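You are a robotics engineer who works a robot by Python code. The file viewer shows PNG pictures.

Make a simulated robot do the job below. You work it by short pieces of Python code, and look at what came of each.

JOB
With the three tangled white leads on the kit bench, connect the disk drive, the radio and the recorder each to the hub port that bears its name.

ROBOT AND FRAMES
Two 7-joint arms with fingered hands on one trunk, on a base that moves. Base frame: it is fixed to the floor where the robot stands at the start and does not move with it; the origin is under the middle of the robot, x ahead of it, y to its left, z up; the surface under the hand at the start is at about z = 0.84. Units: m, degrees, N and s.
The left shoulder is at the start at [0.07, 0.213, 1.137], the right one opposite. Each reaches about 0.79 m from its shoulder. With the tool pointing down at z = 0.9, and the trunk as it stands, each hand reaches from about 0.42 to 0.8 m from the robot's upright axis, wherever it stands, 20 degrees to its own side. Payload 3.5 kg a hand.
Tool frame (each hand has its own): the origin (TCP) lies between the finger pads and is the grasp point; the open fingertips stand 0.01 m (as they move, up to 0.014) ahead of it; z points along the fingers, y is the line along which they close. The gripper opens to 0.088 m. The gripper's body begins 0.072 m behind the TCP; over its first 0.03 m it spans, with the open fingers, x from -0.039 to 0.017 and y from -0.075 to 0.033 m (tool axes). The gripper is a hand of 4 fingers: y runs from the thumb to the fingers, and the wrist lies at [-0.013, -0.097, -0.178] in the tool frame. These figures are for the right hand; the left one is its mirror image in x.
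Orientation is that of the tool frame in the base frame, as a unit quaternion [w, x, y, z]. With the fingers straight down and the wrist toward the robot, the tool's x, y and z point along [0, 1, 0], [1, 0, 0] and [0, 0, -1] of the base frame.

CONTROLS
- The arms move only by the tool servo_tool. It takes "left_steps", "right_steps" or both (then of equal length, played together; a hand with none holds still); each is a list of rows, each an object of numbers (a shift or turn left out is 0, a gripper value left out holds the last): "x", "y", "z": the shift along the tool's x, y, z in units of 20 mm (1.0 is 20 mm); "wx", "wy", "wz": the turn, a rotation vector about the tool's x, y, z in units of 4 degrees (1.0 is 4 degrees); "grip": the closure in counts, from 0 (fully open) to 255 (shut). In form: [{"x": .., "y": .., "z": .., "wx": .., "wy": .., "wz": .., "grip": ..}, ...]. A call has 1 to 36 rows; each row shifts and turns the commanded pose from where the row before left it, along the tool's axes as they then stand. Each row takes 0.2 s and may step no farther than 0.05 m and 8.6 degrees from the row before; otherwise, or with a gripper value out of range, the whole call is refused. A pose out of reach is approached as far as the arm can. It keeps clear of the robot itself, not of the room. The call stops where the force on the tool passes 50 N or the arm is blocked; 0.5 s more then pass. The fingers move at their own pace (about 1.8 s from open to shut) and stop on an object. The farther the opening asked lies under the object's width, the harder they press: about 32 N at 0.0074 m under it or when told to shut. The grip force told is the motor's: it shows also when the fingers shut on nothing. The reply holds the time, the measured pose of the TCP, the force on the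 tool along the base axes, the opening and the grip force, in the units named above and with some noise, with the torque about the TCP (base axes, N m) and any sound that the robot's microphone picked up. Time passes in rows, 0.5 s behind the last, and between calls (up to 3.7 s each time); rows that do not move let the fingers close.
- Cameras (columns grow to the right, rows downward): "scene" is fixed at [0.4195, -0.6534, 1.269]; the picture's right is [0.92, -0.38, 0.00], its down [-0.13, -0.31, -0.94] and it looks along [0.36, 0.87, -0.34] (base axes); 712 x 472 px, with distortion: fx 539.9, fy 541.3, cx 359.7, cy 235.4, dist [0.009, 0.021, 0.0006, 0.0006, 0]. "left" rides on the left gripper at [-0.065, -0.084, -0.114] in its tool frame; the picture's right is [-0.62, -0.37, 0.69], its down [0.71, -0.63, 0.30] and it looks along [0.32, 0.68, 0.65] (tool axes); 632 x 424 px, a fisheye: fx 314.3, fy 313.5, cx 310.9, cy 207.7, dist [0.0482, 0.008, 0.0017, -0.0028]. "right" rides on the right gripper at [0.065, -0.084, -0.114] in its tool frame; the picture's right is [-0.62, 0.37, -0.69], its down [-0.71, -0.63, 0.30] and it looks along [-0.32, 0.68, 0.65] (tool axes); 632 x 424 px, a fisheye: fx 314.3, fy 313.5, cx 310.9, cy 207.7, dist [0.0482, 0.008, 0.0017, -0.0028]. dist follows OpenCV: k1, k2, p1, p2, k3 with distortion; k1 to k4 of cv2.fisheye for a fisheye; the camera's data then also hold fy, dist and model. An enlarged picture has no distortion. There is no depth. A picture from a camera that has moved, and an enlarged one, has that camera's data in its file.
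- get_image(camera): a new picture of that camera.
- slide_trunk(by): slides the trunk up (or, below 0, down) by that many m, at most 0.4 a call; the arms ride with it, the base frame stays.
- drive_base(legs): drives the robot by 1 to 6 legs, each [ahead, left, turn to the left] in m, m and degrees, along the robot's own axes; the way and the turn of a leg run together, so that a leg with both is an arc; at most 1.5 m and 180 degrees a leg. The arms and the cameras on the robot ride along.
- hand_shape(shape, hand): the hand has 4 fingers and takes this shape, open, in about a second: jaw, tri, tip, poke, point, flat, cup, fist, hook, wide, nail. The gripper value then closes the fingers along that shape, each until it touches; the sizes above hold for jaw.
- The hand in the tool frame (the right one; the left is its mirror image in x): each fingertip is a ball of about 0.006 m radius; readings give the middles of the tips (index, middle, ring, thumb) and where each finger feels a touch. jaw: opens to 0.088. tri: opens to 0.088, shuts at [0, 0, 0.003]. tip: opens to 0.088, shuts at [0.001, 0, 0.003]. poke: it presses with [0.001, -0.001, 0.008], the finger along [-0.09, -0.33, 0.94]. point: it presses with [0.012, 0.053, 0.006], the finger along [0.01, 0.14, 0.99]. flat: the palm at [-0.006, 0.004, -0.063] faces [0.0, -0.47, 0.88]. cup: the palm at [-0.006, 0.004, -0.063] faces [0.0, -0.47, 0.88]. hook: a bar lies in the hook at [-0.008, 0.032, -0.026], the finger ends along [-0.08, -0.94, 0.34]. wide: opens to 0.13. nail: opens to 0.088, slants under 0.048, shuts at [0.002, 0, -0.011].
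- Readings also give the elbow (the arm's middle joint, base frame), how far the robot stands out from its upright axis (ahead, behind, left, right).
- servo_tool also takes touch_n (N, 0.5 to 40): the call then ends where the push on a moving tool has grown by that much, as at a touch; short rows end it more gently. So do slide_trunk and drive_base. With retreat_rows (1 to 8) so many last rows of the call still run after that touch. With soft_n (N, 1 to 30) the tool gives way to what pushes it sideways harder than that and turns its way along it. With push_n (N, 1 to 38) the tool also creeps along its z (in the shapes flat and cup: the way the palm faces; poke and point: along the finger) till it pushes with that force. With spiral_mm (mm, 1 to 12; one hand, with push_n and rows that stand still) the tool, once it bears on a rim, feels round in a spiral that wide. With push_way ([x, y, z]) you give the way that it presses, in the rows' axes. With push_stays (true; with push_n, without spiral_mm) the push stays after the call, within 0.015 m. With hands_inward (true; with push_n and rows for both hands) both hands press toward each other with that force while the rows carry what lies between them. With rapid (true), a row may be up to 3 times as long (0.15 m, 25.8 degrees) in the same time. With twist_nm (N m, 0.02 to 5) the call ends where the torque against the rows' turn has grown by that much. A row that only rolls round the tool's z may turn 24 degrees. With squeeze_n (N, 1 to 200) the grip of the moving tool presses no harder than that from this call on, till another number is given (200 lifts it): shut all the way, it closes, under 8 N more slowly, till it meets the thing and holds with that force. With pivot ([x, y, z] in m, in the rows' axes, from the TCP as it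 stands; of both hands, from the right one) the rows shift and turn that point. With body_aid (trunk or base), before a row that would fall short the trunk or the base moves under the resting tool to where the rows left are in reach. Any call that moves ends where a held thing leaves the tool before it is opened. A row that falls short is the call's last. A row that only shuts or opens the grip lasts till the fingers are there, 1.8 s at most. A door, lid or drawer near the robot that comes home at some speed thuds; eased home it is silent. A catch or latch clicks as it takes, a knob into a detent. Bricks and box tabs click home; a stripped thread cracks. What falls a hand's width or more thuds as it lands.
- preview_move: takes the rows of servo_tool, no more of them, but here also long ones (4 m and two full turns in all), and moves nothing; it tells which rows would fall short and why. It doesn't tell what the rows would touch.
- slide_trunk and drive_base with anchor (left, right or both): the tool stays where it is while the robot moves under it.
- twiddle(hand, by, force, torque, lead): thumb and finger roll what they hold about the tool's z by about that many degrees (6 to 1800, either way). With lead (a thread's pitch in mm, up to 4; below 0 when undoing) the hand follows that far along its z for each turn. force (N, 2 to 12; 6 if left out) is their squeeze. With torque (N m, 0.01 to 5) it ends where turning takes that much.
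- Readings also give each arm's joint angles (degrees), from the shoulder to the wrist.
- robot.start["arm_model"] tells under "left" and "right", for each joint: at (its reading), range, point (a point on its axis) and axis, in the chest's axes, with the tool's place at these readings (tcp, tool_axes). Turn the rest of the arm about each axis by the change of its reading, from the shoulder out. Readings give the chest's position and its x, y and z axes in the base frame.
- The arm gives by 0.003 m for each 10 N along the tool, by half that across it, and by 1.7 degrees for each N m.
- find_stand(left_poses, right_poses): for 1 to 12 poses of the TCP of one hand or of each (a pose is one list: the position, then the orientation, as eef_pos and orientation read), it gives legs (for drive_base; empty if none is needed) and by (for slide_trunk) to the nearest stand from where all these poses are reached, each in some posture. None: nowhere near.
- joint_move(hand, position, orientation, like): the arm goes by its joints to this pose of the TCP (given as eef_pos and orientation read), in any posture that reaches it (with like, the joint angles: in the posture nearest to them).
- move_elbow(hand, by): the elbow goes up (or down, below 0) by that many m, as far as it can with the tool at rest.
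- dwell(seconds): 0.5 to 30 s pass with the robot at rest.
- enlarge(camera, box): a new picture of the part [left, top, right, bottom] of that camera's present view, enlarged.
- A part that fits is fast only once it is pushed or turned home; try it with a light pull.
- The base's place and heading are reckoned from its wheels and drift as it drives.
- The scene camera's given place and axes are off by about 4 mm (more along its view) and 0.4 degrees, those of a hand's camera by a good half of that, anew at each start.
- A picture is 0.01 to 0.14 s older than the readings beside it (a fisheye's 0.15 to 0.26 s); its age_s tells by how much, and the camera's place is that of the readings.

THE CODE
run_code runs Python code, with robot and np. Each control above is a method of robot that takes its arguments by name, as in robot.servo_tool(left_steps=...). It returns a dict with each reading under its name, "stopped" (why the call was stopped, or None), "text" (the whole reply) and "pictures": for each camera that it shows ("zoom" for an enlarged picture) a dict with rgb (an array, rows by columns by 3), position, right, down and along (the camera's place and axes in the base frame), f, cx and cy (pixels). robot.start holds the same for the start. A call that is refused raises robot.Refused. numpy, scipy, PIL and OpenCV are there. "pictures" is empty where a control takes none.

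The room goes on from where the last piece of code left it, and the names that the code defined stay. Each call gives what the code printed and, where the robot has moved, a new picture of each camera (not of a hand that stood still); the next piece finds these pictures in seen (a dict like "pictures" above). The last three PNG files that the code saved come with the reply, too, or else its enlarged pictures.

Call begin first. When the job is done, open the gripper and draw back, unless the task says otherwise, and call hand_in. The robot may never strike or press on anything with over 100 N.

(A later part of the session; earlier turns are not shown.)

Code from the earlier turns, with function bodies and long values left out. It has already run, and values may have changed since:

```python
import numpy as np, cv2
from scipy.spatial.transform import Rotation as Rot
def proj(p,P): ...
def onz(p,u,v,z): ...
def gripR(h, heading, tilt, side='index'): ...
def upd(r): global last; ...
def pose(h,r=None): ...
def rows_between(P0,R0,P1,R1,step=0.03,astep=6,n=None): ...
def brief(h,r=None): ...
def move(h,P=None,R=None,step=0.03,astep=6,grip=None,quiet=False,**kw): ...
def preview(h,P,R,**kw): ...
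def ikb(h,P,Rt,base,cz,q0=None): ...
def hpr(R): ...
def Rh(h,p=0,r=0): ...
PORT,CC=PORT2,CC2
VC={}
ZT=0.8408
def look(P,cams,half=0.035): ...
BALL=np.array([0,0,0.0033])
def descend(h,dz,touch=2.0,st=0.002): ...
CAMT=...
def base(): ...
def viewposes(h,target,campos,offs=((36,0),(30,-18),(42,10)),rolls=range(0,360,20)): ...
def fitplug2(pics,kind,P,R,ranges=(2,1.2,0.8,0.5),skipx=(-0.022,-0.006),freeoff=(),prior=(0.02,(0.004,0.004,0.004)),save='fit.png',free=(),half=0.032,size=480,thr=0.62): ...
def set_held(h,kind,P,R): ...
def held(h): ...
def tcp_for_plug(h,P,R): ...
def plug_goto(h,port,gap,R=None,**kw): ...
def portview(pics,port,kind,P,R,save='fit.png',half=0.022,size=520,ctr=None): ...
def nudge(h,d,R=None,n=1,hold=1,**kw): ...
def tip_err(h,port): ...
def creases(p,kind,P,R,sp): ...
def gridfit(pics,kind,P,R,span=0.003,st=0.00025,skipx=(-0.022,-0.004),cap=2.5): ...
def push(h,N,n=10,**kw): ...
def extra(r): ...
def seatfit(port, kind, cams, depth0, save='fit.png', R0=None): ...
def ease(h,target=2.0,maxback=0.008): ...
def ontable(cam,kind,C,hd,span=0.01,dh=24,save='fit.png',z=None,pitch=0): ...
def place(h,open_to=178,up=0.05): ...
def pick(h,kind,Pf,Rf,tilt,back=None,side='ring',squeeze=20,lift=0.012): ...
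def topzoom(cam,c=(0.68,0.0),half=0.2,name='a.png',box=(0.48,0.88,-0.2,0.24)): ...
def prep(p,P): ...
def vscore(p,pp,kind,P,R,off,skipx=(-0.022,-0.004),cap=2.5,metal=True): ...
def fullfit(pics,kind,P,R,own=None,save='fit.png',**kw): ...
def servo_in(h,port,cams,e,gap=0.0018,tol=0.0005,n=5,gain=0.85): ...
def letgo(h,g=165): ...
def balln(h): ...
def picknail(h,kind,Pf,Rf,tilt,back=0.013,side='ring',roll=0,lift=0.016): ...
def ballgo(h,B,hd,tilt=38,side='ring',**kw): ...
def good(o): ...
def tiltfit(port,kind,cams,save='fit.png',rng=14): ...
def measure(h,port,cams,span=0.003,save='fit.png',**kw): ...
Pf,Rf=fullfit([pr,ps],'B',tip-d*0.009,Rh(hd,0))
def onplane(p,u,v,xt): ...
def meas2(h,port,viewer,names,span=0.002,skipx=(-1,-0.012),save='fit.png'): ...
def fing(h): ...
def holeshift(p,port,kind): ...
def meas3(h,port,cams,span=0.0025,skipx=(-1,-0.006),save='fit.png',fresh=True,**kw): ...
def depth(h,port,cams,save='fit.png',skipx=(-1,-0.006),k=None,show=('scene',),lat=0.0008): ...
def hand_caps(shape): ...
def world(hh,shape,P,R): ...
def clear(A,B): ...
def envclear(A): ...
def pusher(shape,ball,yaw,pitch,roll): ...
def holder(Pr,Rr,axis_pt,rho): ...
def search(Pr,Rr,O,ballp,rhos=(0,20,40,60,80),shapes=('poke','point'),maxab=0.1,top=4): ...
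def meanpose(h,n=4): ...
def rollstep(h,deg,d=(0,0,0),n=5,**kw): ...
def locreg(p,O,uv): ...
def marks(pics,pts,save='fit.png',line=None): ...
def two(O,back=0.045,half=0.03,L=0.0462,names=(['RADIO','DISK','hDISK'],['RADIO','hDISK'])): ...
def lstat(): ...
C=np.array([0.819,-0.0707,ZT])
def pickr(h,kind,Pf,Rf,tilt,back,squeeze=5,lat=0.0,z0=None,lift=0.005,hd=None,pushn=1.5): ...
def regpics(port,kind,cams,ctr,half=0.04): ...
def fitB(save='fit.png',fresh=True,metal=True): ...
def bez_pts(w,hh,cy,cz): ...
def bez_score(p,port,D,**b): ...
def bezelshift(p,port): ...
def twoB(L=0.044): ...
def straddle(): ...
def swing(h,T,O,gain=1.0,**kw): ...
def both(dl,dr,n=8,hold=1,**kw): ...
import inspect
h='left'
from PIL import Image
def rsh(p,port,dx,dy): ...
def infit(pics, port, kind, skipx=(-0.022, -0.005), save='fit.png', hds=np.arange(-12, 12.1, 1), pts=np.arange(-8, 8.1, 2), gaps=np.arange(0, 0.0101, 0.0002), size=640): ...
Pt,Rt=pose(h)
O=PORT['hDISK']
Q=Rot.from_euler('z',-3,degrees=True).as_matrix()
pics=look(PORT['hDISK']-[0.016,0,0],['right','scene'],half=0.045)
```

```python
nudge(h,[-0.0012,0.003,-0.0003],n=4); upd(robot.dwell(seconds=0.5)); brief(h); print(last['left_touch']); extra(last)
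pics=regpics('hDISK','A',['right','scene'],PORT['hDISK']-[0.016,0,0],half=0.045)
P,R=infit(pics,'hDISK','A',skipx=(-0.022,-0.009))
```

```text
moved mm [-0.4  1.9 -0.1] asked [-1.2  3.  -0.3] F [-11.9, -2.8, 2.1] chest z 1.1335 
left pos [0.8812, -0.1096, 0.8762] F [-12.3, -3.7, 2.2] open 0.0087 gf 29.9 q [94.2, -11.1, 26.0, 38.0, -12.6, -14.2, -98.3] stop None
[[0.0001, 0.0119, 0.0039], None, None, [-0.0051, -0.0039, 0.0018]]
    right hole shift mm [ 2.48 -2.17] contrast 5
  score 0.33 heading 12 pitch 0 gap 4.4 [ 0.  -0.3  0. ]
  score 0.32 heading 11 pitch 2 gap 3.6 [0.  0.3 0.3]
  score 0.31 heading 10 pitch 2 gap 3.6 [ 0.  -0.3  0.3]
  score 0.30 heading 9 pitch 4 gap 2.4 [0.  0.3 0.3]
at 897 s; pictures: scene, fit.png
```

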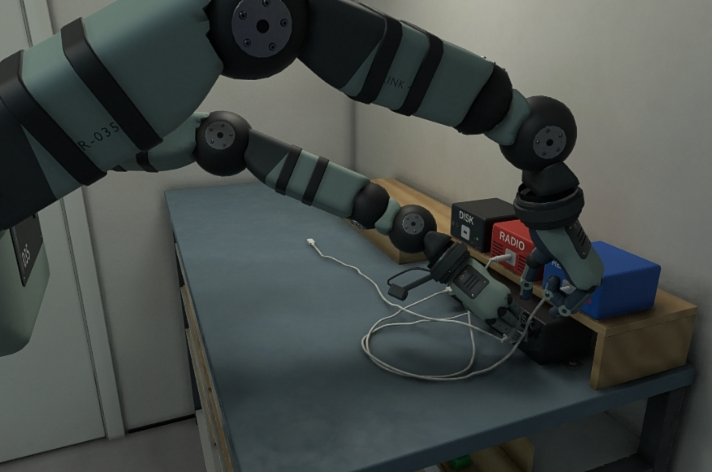

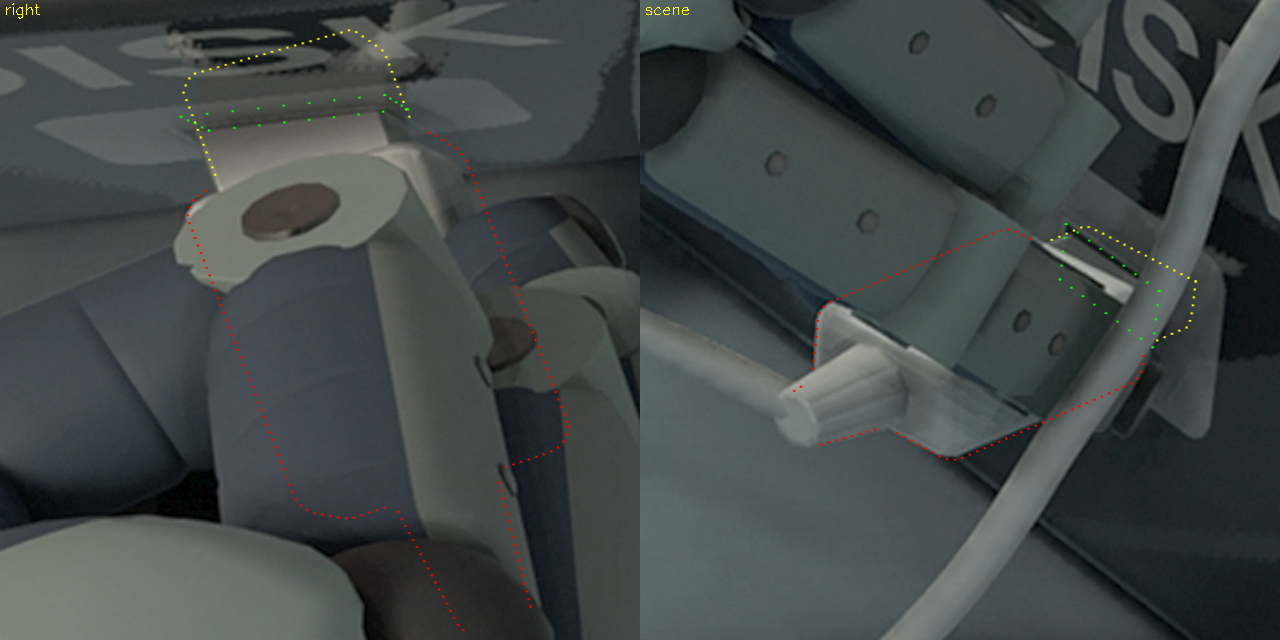

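```python
push(h,2,n=8,squeeze_n=8); print(last['left_touch']); upd(robot.dwell(seconds=0.5)); brief(h)
pics=regpics('hDISK','A',['right','scene'],PORT['hDISK']-[0.016,0,0],half=0.045)
P,R=infit(pics,'hDISK','A',skipx=(-0.022,-0.009))
```

```text
moved mm [-4.4  0.6 -2. ]
left pos [0.8768, -0.109, 0.8742] F [-3.1, -2.5, -0.4] open 0.0074 gf 8.4 q [96.4, -10.4, 25.8, 42.9, -12.7, -10.9, -98.2] stop None
[[-0.0014, 0.0106, 0.0041], None, None, [-0.001, -0.0071, 0.0027]]
left pos [0.8768, -0.1089, 0.8743] F [-2.4, -1.6, -0.7] open 0.0074 gf 7.9 q [96.4, -10.4, 25.8, 42.9, -12.6, -11.0, -98.2] stop None
    right hole shift mm [ 2.13 -0.97] contrast 7
  score 0.35 heading -1 pitch 2 gap 4.8 [0.  0.  0.3]
  score 0.35 heading -2 pitch 2 gap 4.8 [ 0.  -0.3  0.3]
  score 0.33 heading 0 pitch 2 gap 4.8 [0.  0.3 0.3]
  score 0.33 heading -4 pitch 4 gap 4.0 [0.  0.  0.3]
at 899 s; pictures: scene, left, fit.png
```

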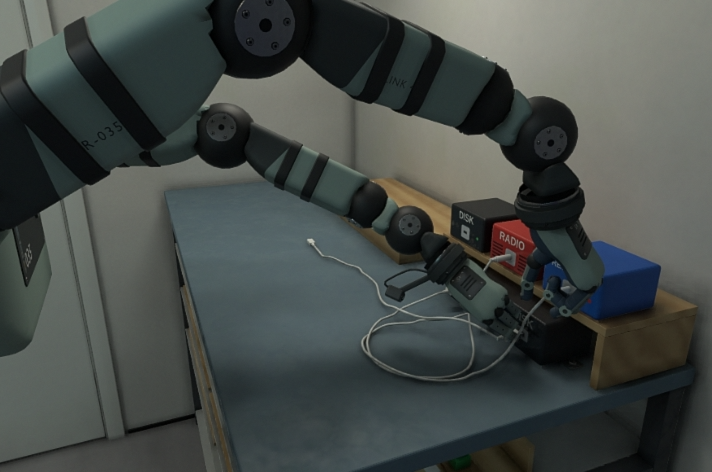

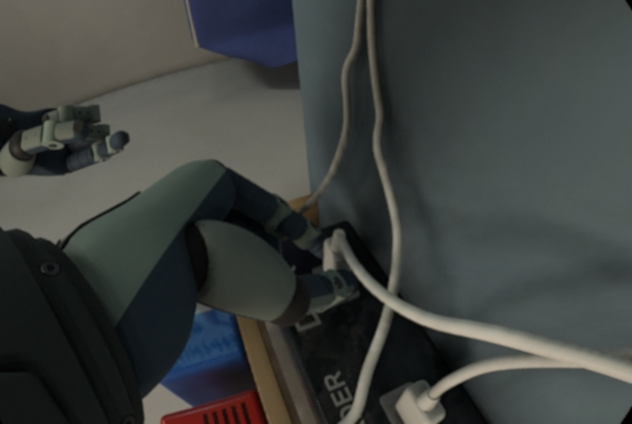

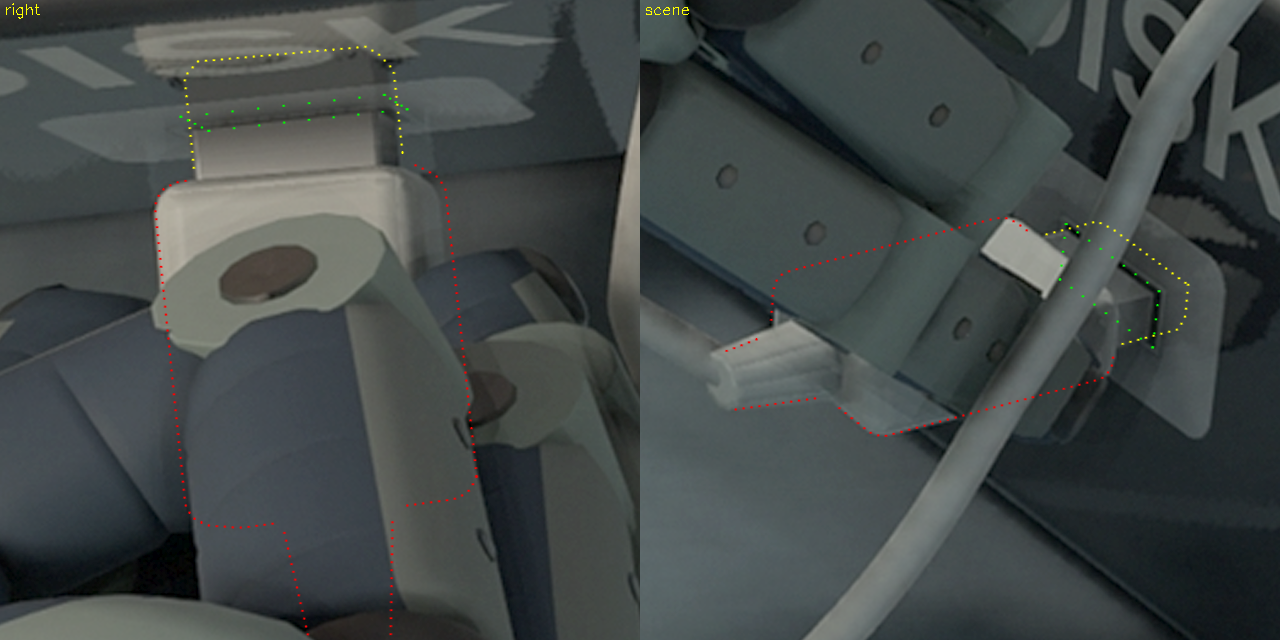

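```python
def pushrot(h,N,dyaw=0,d=(0,0,0),n=5,hold=4,**kw):
    P,R=pose(h); Q=Rot.from_euler('z',dyaw,degrees=True).as_matrix()
    way=[float(a) for a in R.T@np.array([1.,0,0])]
    rows=rows_between(P,R,P+np.array(d),Q@R,n=n)+[{}]*hold
    r=upd(robot.servo_tool(**{h+'_steps':rows},push_n=N,push_way=way,**kw))
    P1,R1=pose(h); print('  moved mm',np.round((P1-P)*1000,1),'turn',np.round(np.degrees(Rot.from_matrix(R1@R.T).as_rotvec()),1)); brief(h); extra(r); print('  touch',last[h+'_touch']); return r
pushrot(h,9,-5,(0,-0.0003,0),squeeze_n=22)
pics=regpics('hDISK','A',['right','scene'],PORT['hDISK']-[0.016,0,0],half=0.045)
P,R=infit(pics,'hDISK','A',skipx=(-0.022,-0.009))
```

```text
moved mm [1.8 0.  0. ] turn [ 0.2  0.3 -5. ]
left pos [0.8786, -0.1089, 0.8743] F [-8.9, 0.4, 0.0] open 0.0064 gf 22.0 q [92.4, -10.3, 25.5, 34.6, -16.8, -19.0, -100.3] stop None
  touch [[-0.0012, 0.0097, 0.0039], None, None, [-0.0018, -0.0073, 0.0031]]
    right hole shift mm [2.37 0.23] contrast 7
  score 0.39 heading -5 pitch 4 gap 3.8 [ 0.  -0.3  0. ]
  score 0.36 heading -4 pitch 4 gap 4.2 [ 0.  -0.3  0.3]
  score 0.35 heading -3 pitch 2 gap 4.6 [ 0.  -0.3 -0.3]
  score 0.35 heading -1 pitch 2 gap 5.0 [0.  0.  0.3]
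at 901 s; pictures: scene, left, fit.png
```

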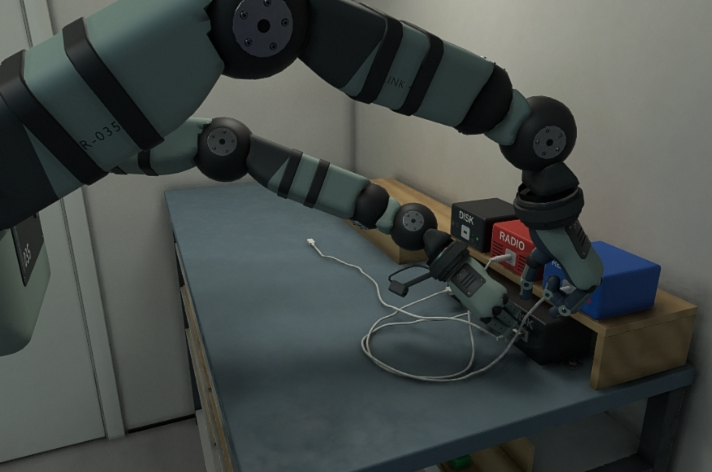

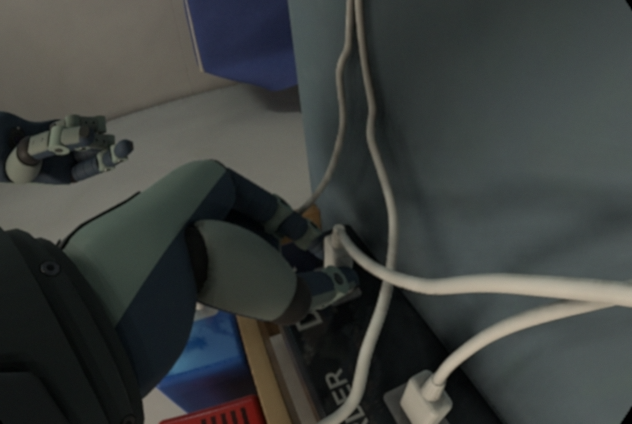

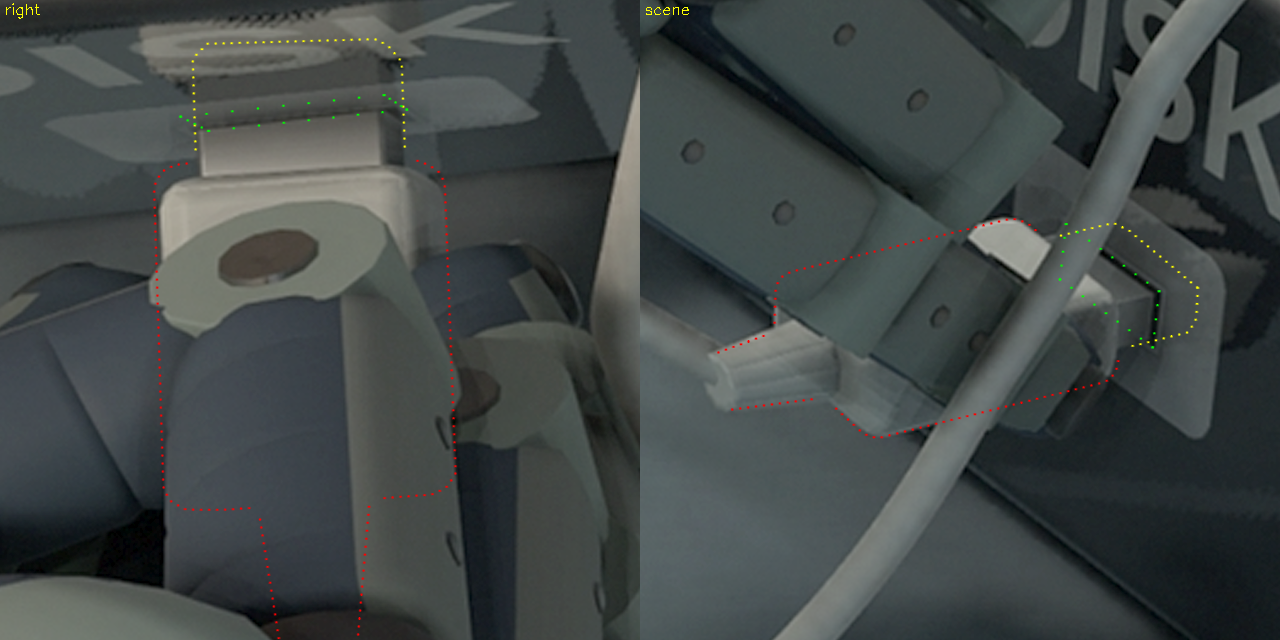

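```python
pushrot(h,15,-2,(0,0.0005,0),n=4,hold=6,squeeze_n=26)
pics=regpics('hDISK','A',['right','scene'],PORT['hDISK']-[0.016,0,0],half=0.045)
P,R=infit(pics,'hDISK','A',skipx=(-0.022,-0.009),gaps=np.arange(-0.001,0.008,0.0002))
```

```text
moved mm [7.3 0.5 2.3] turn [-0.3 -0.1 -2.1]
left pos [0.8859, -0.1084, 0.8766] F [-15.3, 1.6, 3.7] open 0.0062 gf 25.7 q [86.3, -11.8, 27.4, 21.7, -17.6, -27.5, -102.0] stop None
  > heard: snap
  touch [[-0.0012, 0.0099, 0.004], None, None, [-0.0034, -0.0065, 0.0021]]
    right hole shift mm [-0.82 -2.5 ] contrast 6
  score 0.36 heading 0 pitch 0 gap -0.4 [ 0.   0.3 -0.3]
  score 0.35 heading -1 pitch 2 gap -0.4 [0.  0.3 0.3]
  score 0.34 heading -1 pitch 0 gap -0.4 [ 0.   0.  -0.3]
  score 0.33 heading -2 pitch 2 gap -0.6 [0. 0. 0.]
at 903 s; pictures: scene, left, fit.png
```

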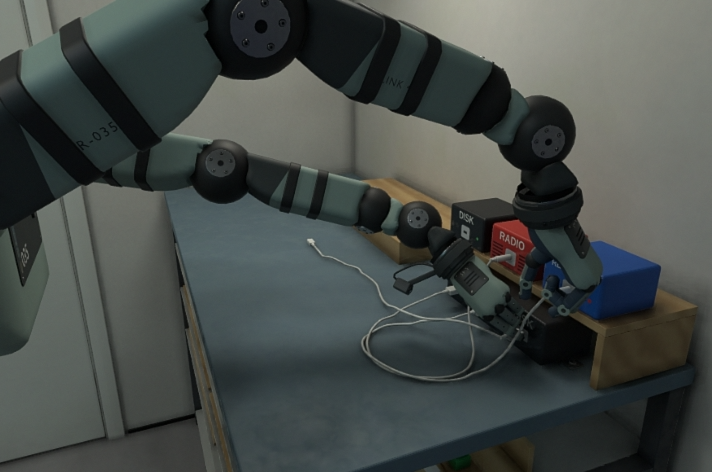

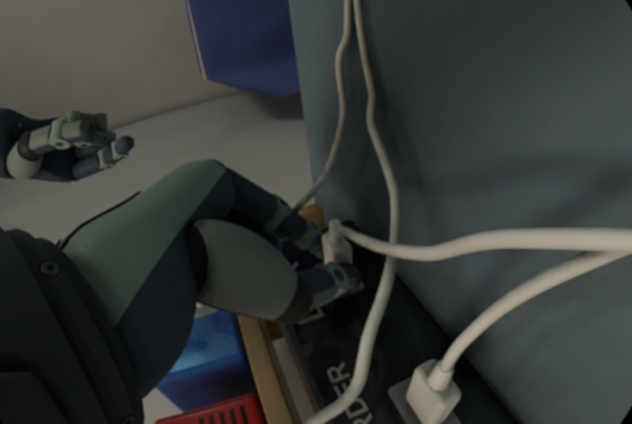

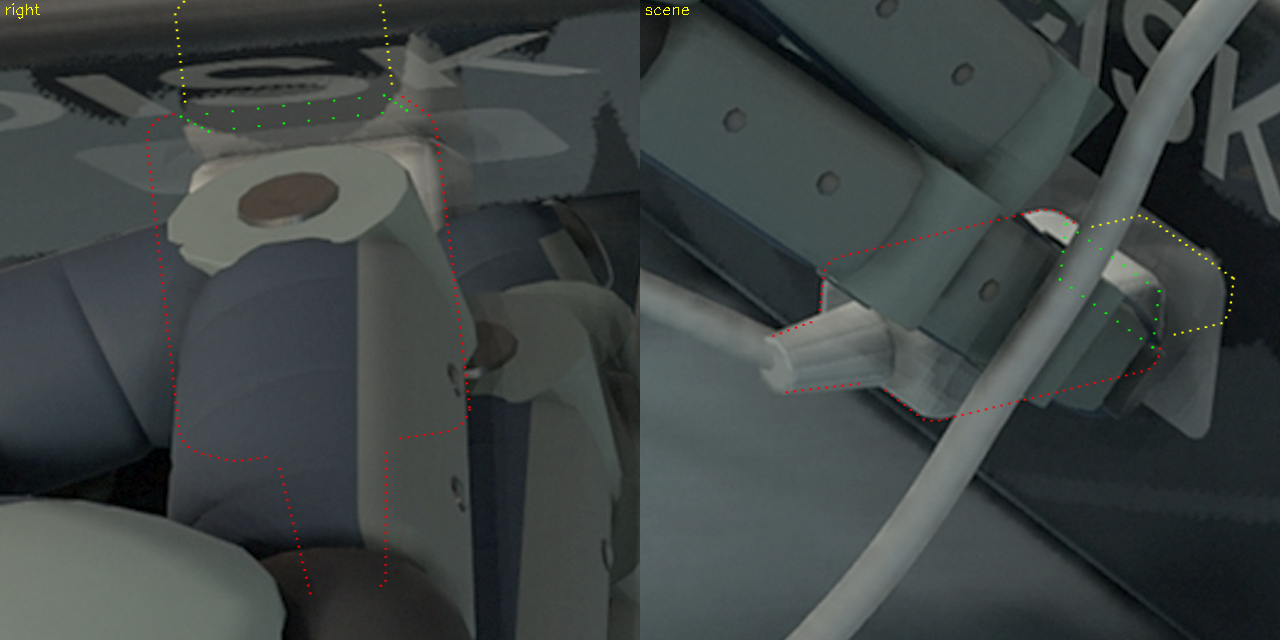

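```python
push(h,1,n=8,squeeze_n=15)
upd(robot.servo_tool(left_steps=[{'grip':165},{}])); brief(h); extra(last)
P,R=pose(h); move(h,P+[-0.015,0,0.025],step=0.006); extra(last)
move(h,P+[-0.05,0,0.05],step=0.008); extra(last); upd(robot.dwell(seconds=0.5))
```

```text
moved mm [-4.   0.  -1.7]
left pos [0.8819, -0.1084, 0.8749] F [-0.8, -2.9, 0.9] open 0.0056 gf 15.2 q [90.9, -10.2, 25.2, 31.1, -18.9, -21.6, -100.8] stop None
left pos [0.8815, -0.1073, 0.8728] F [0.7, 0.2, -0.3] open 0.0309 gf 0.1 q [91.3, -10.0, 25.0, 32.3, -19.1, -21.0, -100.7] stop None
left pos [0.8663, -0.1055, 0.8996] F [1.0, 0.4, -0.5] open 0.0304 gf 0.0 q [100.7, -8.3, 23.9, 46.9, -19.4, -14.7, -99.1] stop None
  err mm [-0.2  1.8  1.8] deg 0.11
left pos [0.8314, -0.1089, 0.9234] F [-1.1, -0.4, -0.4] open 0.0304 gf 0.0 q [111.8, -6.8, 23.7, 65.6, -19.2, -5.9, -98.5] stop None
  err mm [-0.1 -1.6  0.6] deg 0.13
at 911 s; pictures: scene, left
```

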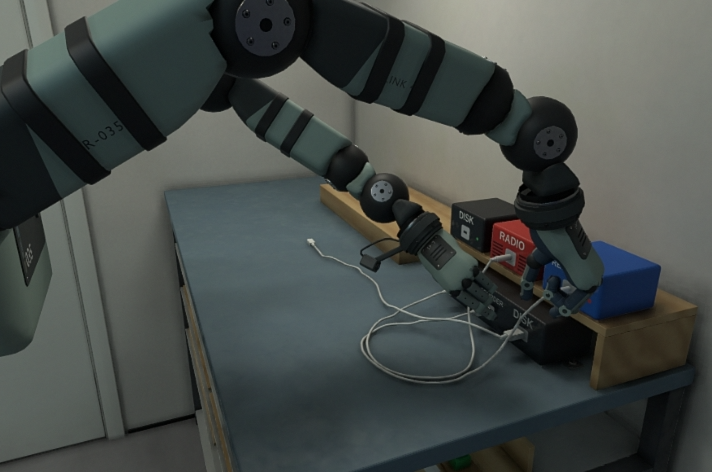

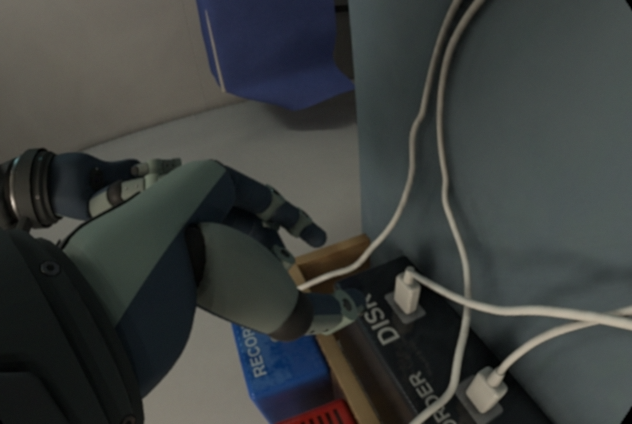

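```python
P,R=pose(h); move(h,P+[-0.05,0.02,0.04],step=0.015); extra(last); upd(robot.dwell(seconds=0.5)); VC.clear()
seatfit('hDISK','A',['scene'],0,save='fit.png')
ps=look(PORT['hDISK']-[0.016,0,0],['right','left'],half=0.04)
Image.fromarray(np.hstack([cv2.resize(p['rgb'],(700,470)) for p in ps])).save('b.png')
```

```text
left pos [0.783, -0.0896, 0.9623] F [0.2, 1.0, -0.6] open 0.0304 gf 0.1 q [125.4, -3.0, 23.6, 86.2, -19.9, 1.0, -98.7] stop None
  err mm [ 1.9 -0.6 -1. ] deg 0.16
hDISK gap mm 1.3 heading 3.0 pitch -2.0 score 0.79
at 913 s; pictures: scene, left, fit.png, b.png
```

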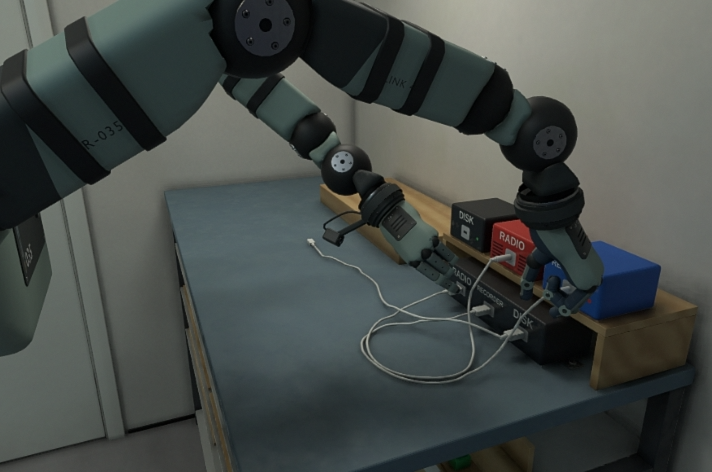

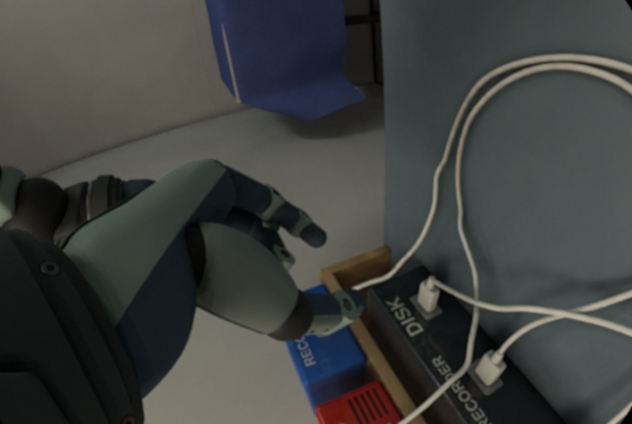

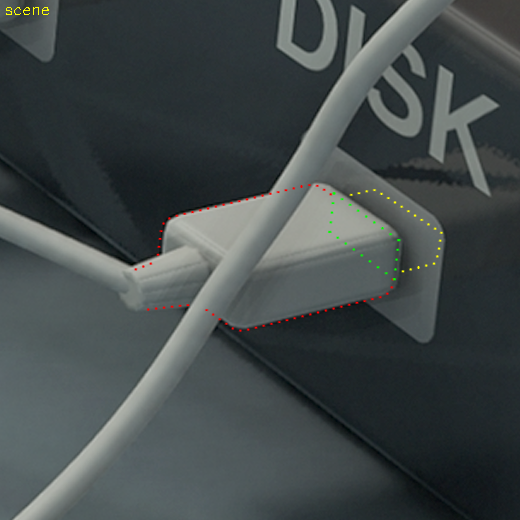

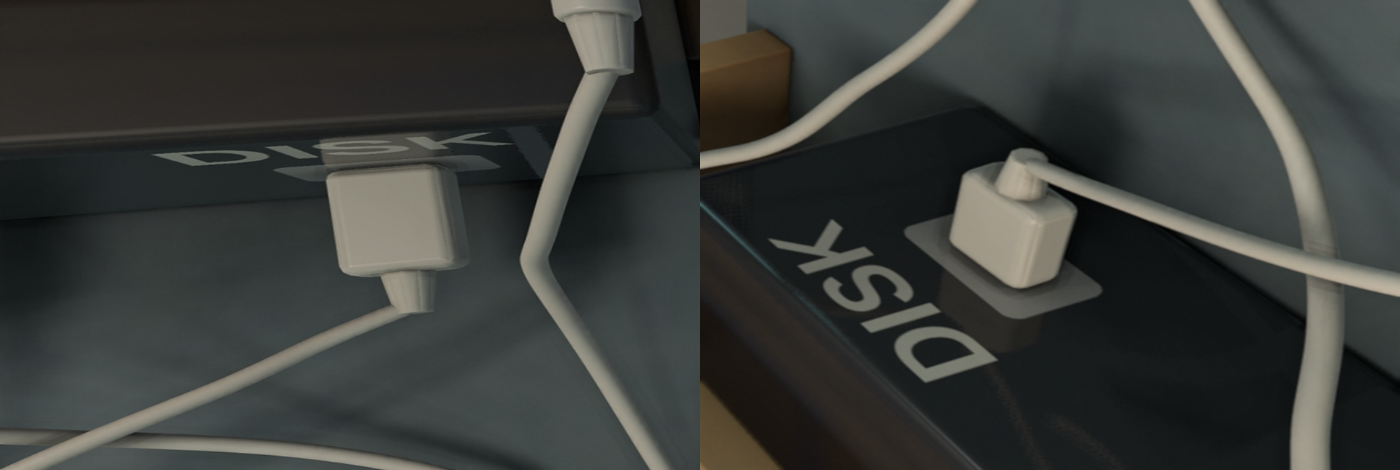

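```python
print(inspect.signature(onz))
C=onz(seen['scene'],(311,242),ZT+0.0044) if True else None
print(C)
C=np.array(C).reshape(-1)[:3]
Pf,Rf=ontable('scene','C',C,100,span=0.012,dh=40)
print(Pf,hpr(Rf))
```

```text
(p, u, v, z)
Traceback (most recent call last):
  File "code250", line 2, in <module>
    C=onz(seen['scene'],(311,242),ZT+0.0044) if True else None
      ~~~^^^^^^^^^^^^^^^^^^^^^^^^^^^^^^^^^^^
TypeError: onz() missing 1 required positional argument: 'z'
at 913 s; pictures: none, as the robot has not moved
```

```python
C=onz(seen['scene'],311,242,ZT+0.0044); print(C)
C=np.array(C).reshape(-1)[:3]
Pf,Rf=ontable('scene','C',C,100,span=0.012,dh=40)
print(Pf,hpr(Rf))
```

```text
[0.7513 0.4392 0.8452]
centre [0.7525 0.43   0.8452] heading 85.0 score 0.67
[0.7536 0.4425 0.8452] [85. -0.  0.]
at 913 s; pictures: fit.png
```

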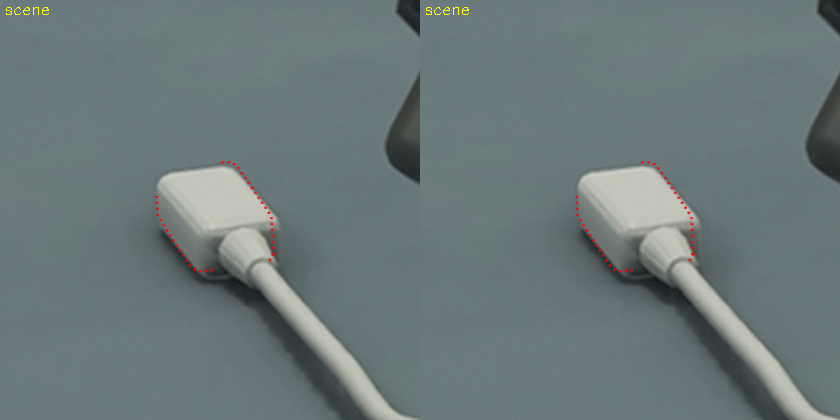

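```python
for B,hd in [((0.752,0.425,0.848),88),((0.752,0.425,0.92),88),((0.78,0.25,0.98),45),((0.88,0.0935,0.953),0),((0.915,0.0935,0.953),0),((0.915,0.0935,0.953),-8)]:
    R=gripR('left',hd,47,'ring'); P=np.array(B)-R@BALL
    q,e,ea=ikb('left',P,R,base(),last['chest position'][2],np.array(last['left_joint angles']))
    print(B,hd,np.round(q),round(e,4),round(ea,2),'wrist',P+R@np.array([0.013,-0.097,-0.178]),'cam',P+R@CAMT['left'][0])
R=gripR('left',45,47,'ring'); print(preview('left',np.array((0.74,0.2,0.98))-R@BALL,R))
```

```text
(0.752, 0.425, 0.848) 88 [115.  21.  10.  90.  38.  31. -40.] 0.0 0.02 wrist [0.6507 0.3047 0.9812] cam [0.6635 0.2979 0.8805]
(0.752, 0.425, 0.92) 88 [127.  16.   3.  96.  35.  23. -38.] 0.0 0.02 wrist [0.6507 0.3047 1.0532] cam [0.6635 0.2979 0.9525]
(0.78, 0.25, 0.98) 45 [142.  13.   3. 110.   2.  25. -74.] 0.0 0.01 wrist [0.6239 0.2311 1.1132] cam [0.6286 0.2174 1.0125]
(0.88, 0.0935, 0.953) 0 [ 115.   13.   15.   68.  -26.  -11. -104.] 0.0 0.01 wrist [0.7563 0.1905 1.0862] cam [0.7499 0.1775 0.9855]
(0.915, 0.0935, 0.953) 0 [ 107.   12.   20.   52.  -25.  -20. -102.] 0.0 0.01 wrist [0.7913 0.1905 1.0862] cam [0.7849 0.1775 0.9855]
(0.915, 0.0935, 0.953) -8 [ 101.   14.   27.   41.  -27.  -33. -108.] 0.0 0.03 wrist [0.806  0.2068 1.0862] cam [0.7978 0.1948 0.9855]
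every row is in reach
left fingertips at the last pose, as now bent (base frame): [[0.754, 0.185, 0.98], [0.718, 0.185, 1.014], [0.719, 0.189, 1.03], [0.723, 0.217, 0.98]]
at 913 s; pictures: scene
```

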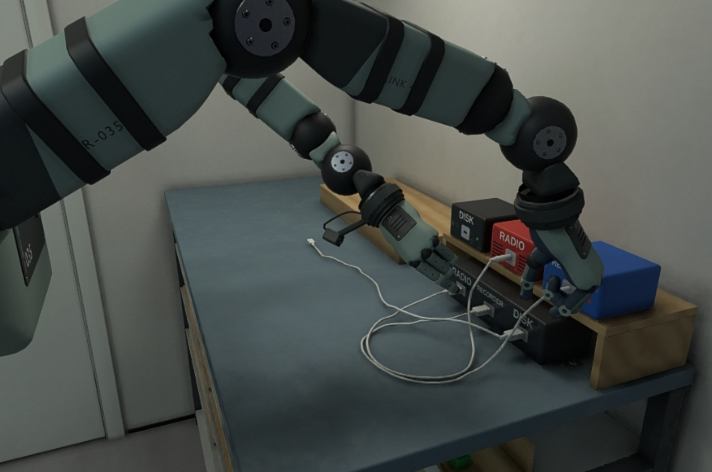

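```python
ballgo(h,(0.74,0.2,0.98),45,46,step=0.03)
ballgo(h,(0.752,0.425,0.905),88,46,step=0.025)
upd(robot.servo_tool(left_steps=[{'grip':180},{}])); upd(robot.dwell(seconds=0.7)); brief(h); VC.clear()
Pf,Rf=ontable('left','C',[0.752,0.43],88,span=0.012,dh=20); print(Pf,hpr(Rf))
```

```text
left pos [0.7369, 0.1969, 0.9841] F [0.0, 0.4, 0.1] open 0.0304 gf 0.1 q [146.7, 11.0, 11.8, 122.0, 12.7, 30.8, -65.3] stop None
  err mm [-1.4 -1.4  1.8] deg 0.4
left pos [0.7536, 0.4258, 0.9058] F [-0.3, 0.5, 0.3] open 0.0304 gf 0.1 q [126.0, 17.4, 1.8, 96.0, 33.3, 24.8, -38.3] stop None
  err mm [ 1.7  3.2 -1.5] deg 0.15
left pos [0.7535, 0.4257, 0.9058] F [0.1, -0.6, -0.3] open 0.0272 gf 0.1 q [126.0, 17.4, 1.8, 96.0, 33.3, 24.8, -38.3] stop None
centre [0.7535 0.4255 0.8452] heading 88.0 score 0.96
[0.7539 0.4381 0.8452] [88. -0.  0.]
at 921 s; pictures: scene, left, fit.png
```

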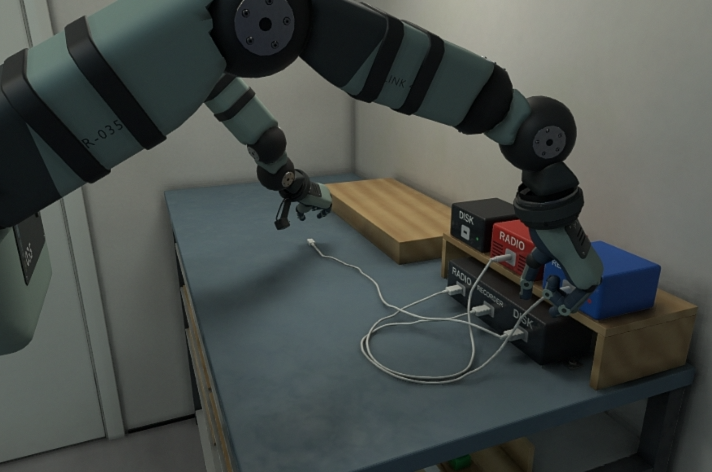

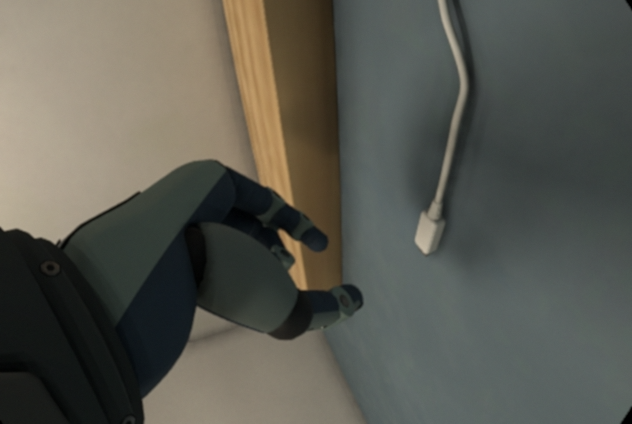

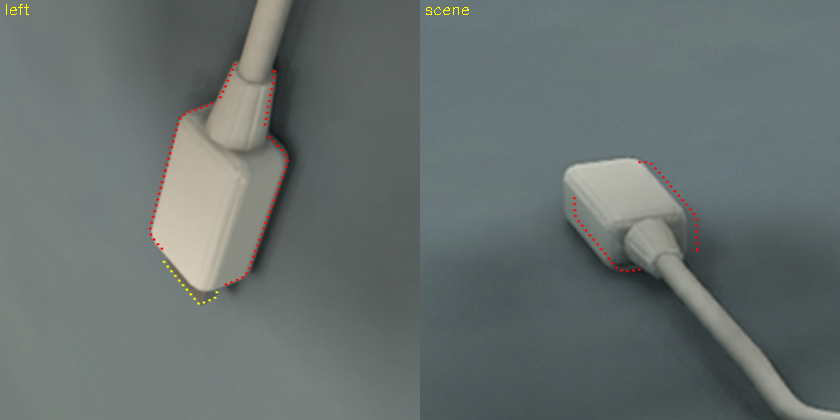

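```python
ok=pick(h,'C',Pf,Rf,46,back=0.015,squeeze=20,lift=0.012); print(ok)
```

```text
left pos [0.7536, 0.4205, 0.8606] F [-0.1, 0.0, -0.3] open 0.0272 gf 0.1 q [118.1, 16.5, 2.8, 92.8, 33.3, 28.1, -35.1] stop None
  err mm [ 0.3 -0.2  0.5] deg 0.15
left pos [0.7522, 0.4196, 0.8501] F [-0.5, 0.0, 1.3] open 0.0248 gf 0.1 q [116.2, 16.3, 3.0, 91.9, 33.3, 28.9, -34.4] stop stopped in row 8 (left hand): the force on the tool changed by as much as was asked; the commanded pose now lies on the row's line, as far along as the tool got
 touch [[-0.0021, 0.0209, 0.0112], None, None, None]  tips z [0.8474 0.8492]
left pos [0.7519, 0.4206, 0.8499] F [0.3, 0.0, 2.2] open 0.008 gf 20.5 q [116.2, 16.3, 3.0, 91.8, 33.2, 28.9, -34.5] stop None
left pos [0.7531, 0.4194, 0.8615] F [-0.4, -0.4, -0.3] open 0.0077 gf 9.1 q [118.6, 16.3, 2.7, 93.3, 33.4, 28.0, -34.9] stop None
  err mm [ 1.2 -1.2 -0.4] deg 0.3
left pos [0.7532, 0.4192, 0.8619] F [0.0, -0.6, -0.8] open 0.0077 gf 9.3 q [118.6, 16.3, 2.7, 93.3, 33.4, 28.0, -34.9] stop None
 touch [[-0.0003, 0.0038, 0.0028], None, None, [-0.0003, -0.0085, 0.0019]]
True
at 929 s; pictures: scene, left, fit.png
```

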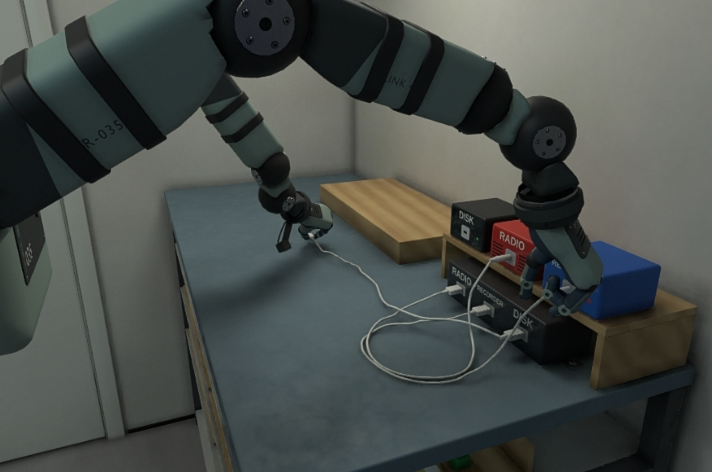

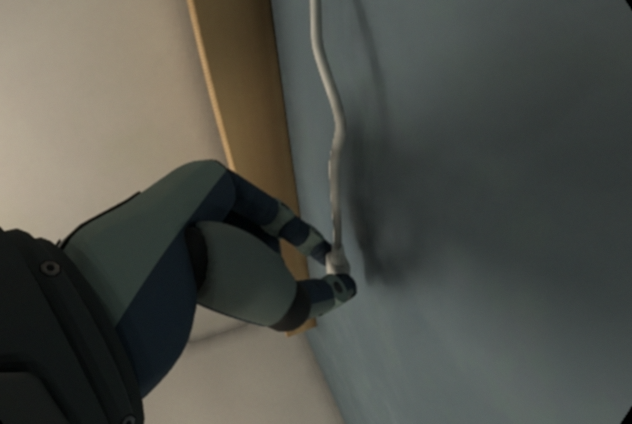

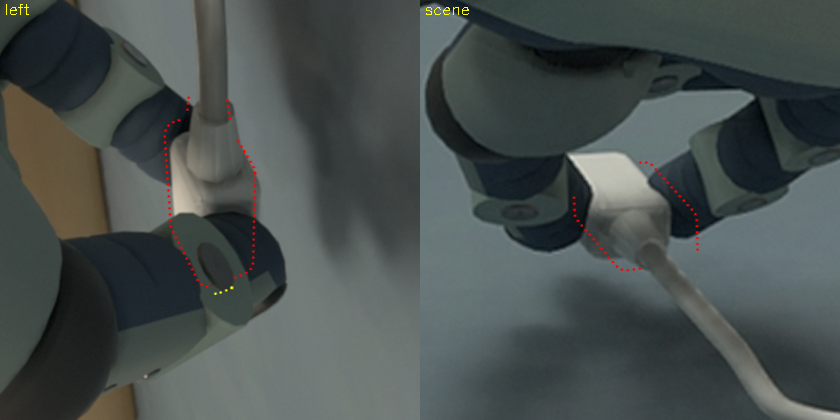

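```python
ballgo(h,(0.755,0.385,0.90),88,46,step=0.008)
ballgo(h,(0.77,0.27,0.965),50,46,step=0.012,astep=4); print(last['left_touch'])
tg=PORT['DISK']-[0.01,0,0]
for cp in [(0.87,0.03,1.17),(0.86,0.0,1.13),(0.87,-0.02,1.10)]:
    vs=viewposes('right',tg,cp,offs=((36,0),),rolls=range(0,360,15))
    print(cp)
    for P,R,q,a,b,ro,w in vs: print('  ',a,ro,'tcp',np.round(P,3),'wrist',np.round(w,3),'q',np.round(q))
print(last['right_joint angles'])
```

```text
left pos [0.7542, 0.3838, 0.9009] F [-0.4, -0.2, -0.6] open 0.0077 gf 8.8 q [124.4, 12.1, 6.0, 97.8, 39.8, 24.8, -31.0] stop None
  err mm [-0.7  1.2 -1.4] deg 0.38
left pos [0.7685, 0.2667, 0.9703] F [0.1, 0.4, -0.1] open 0.0067 gf 8.8 q [142.3, 14.8, 3.0, 113.1, 5.5, 27.8, -70.5] stop None
  err mm [ 0.  -1.5  3. ] deg 0.33
[[-0.0029, 0.0054, 0.0036], None, None, [-0.0006, -0.0084, 0.0025]]
(0.87, 0.03, 1.17)
(0.86, 0.0, 1.13)
(0.87, -0.02, 1.1)
[126.2, 6.3, 14.5, 63.3, 25.9, -43.4, 34.3]
at 934 s; pictures: scene, left
```

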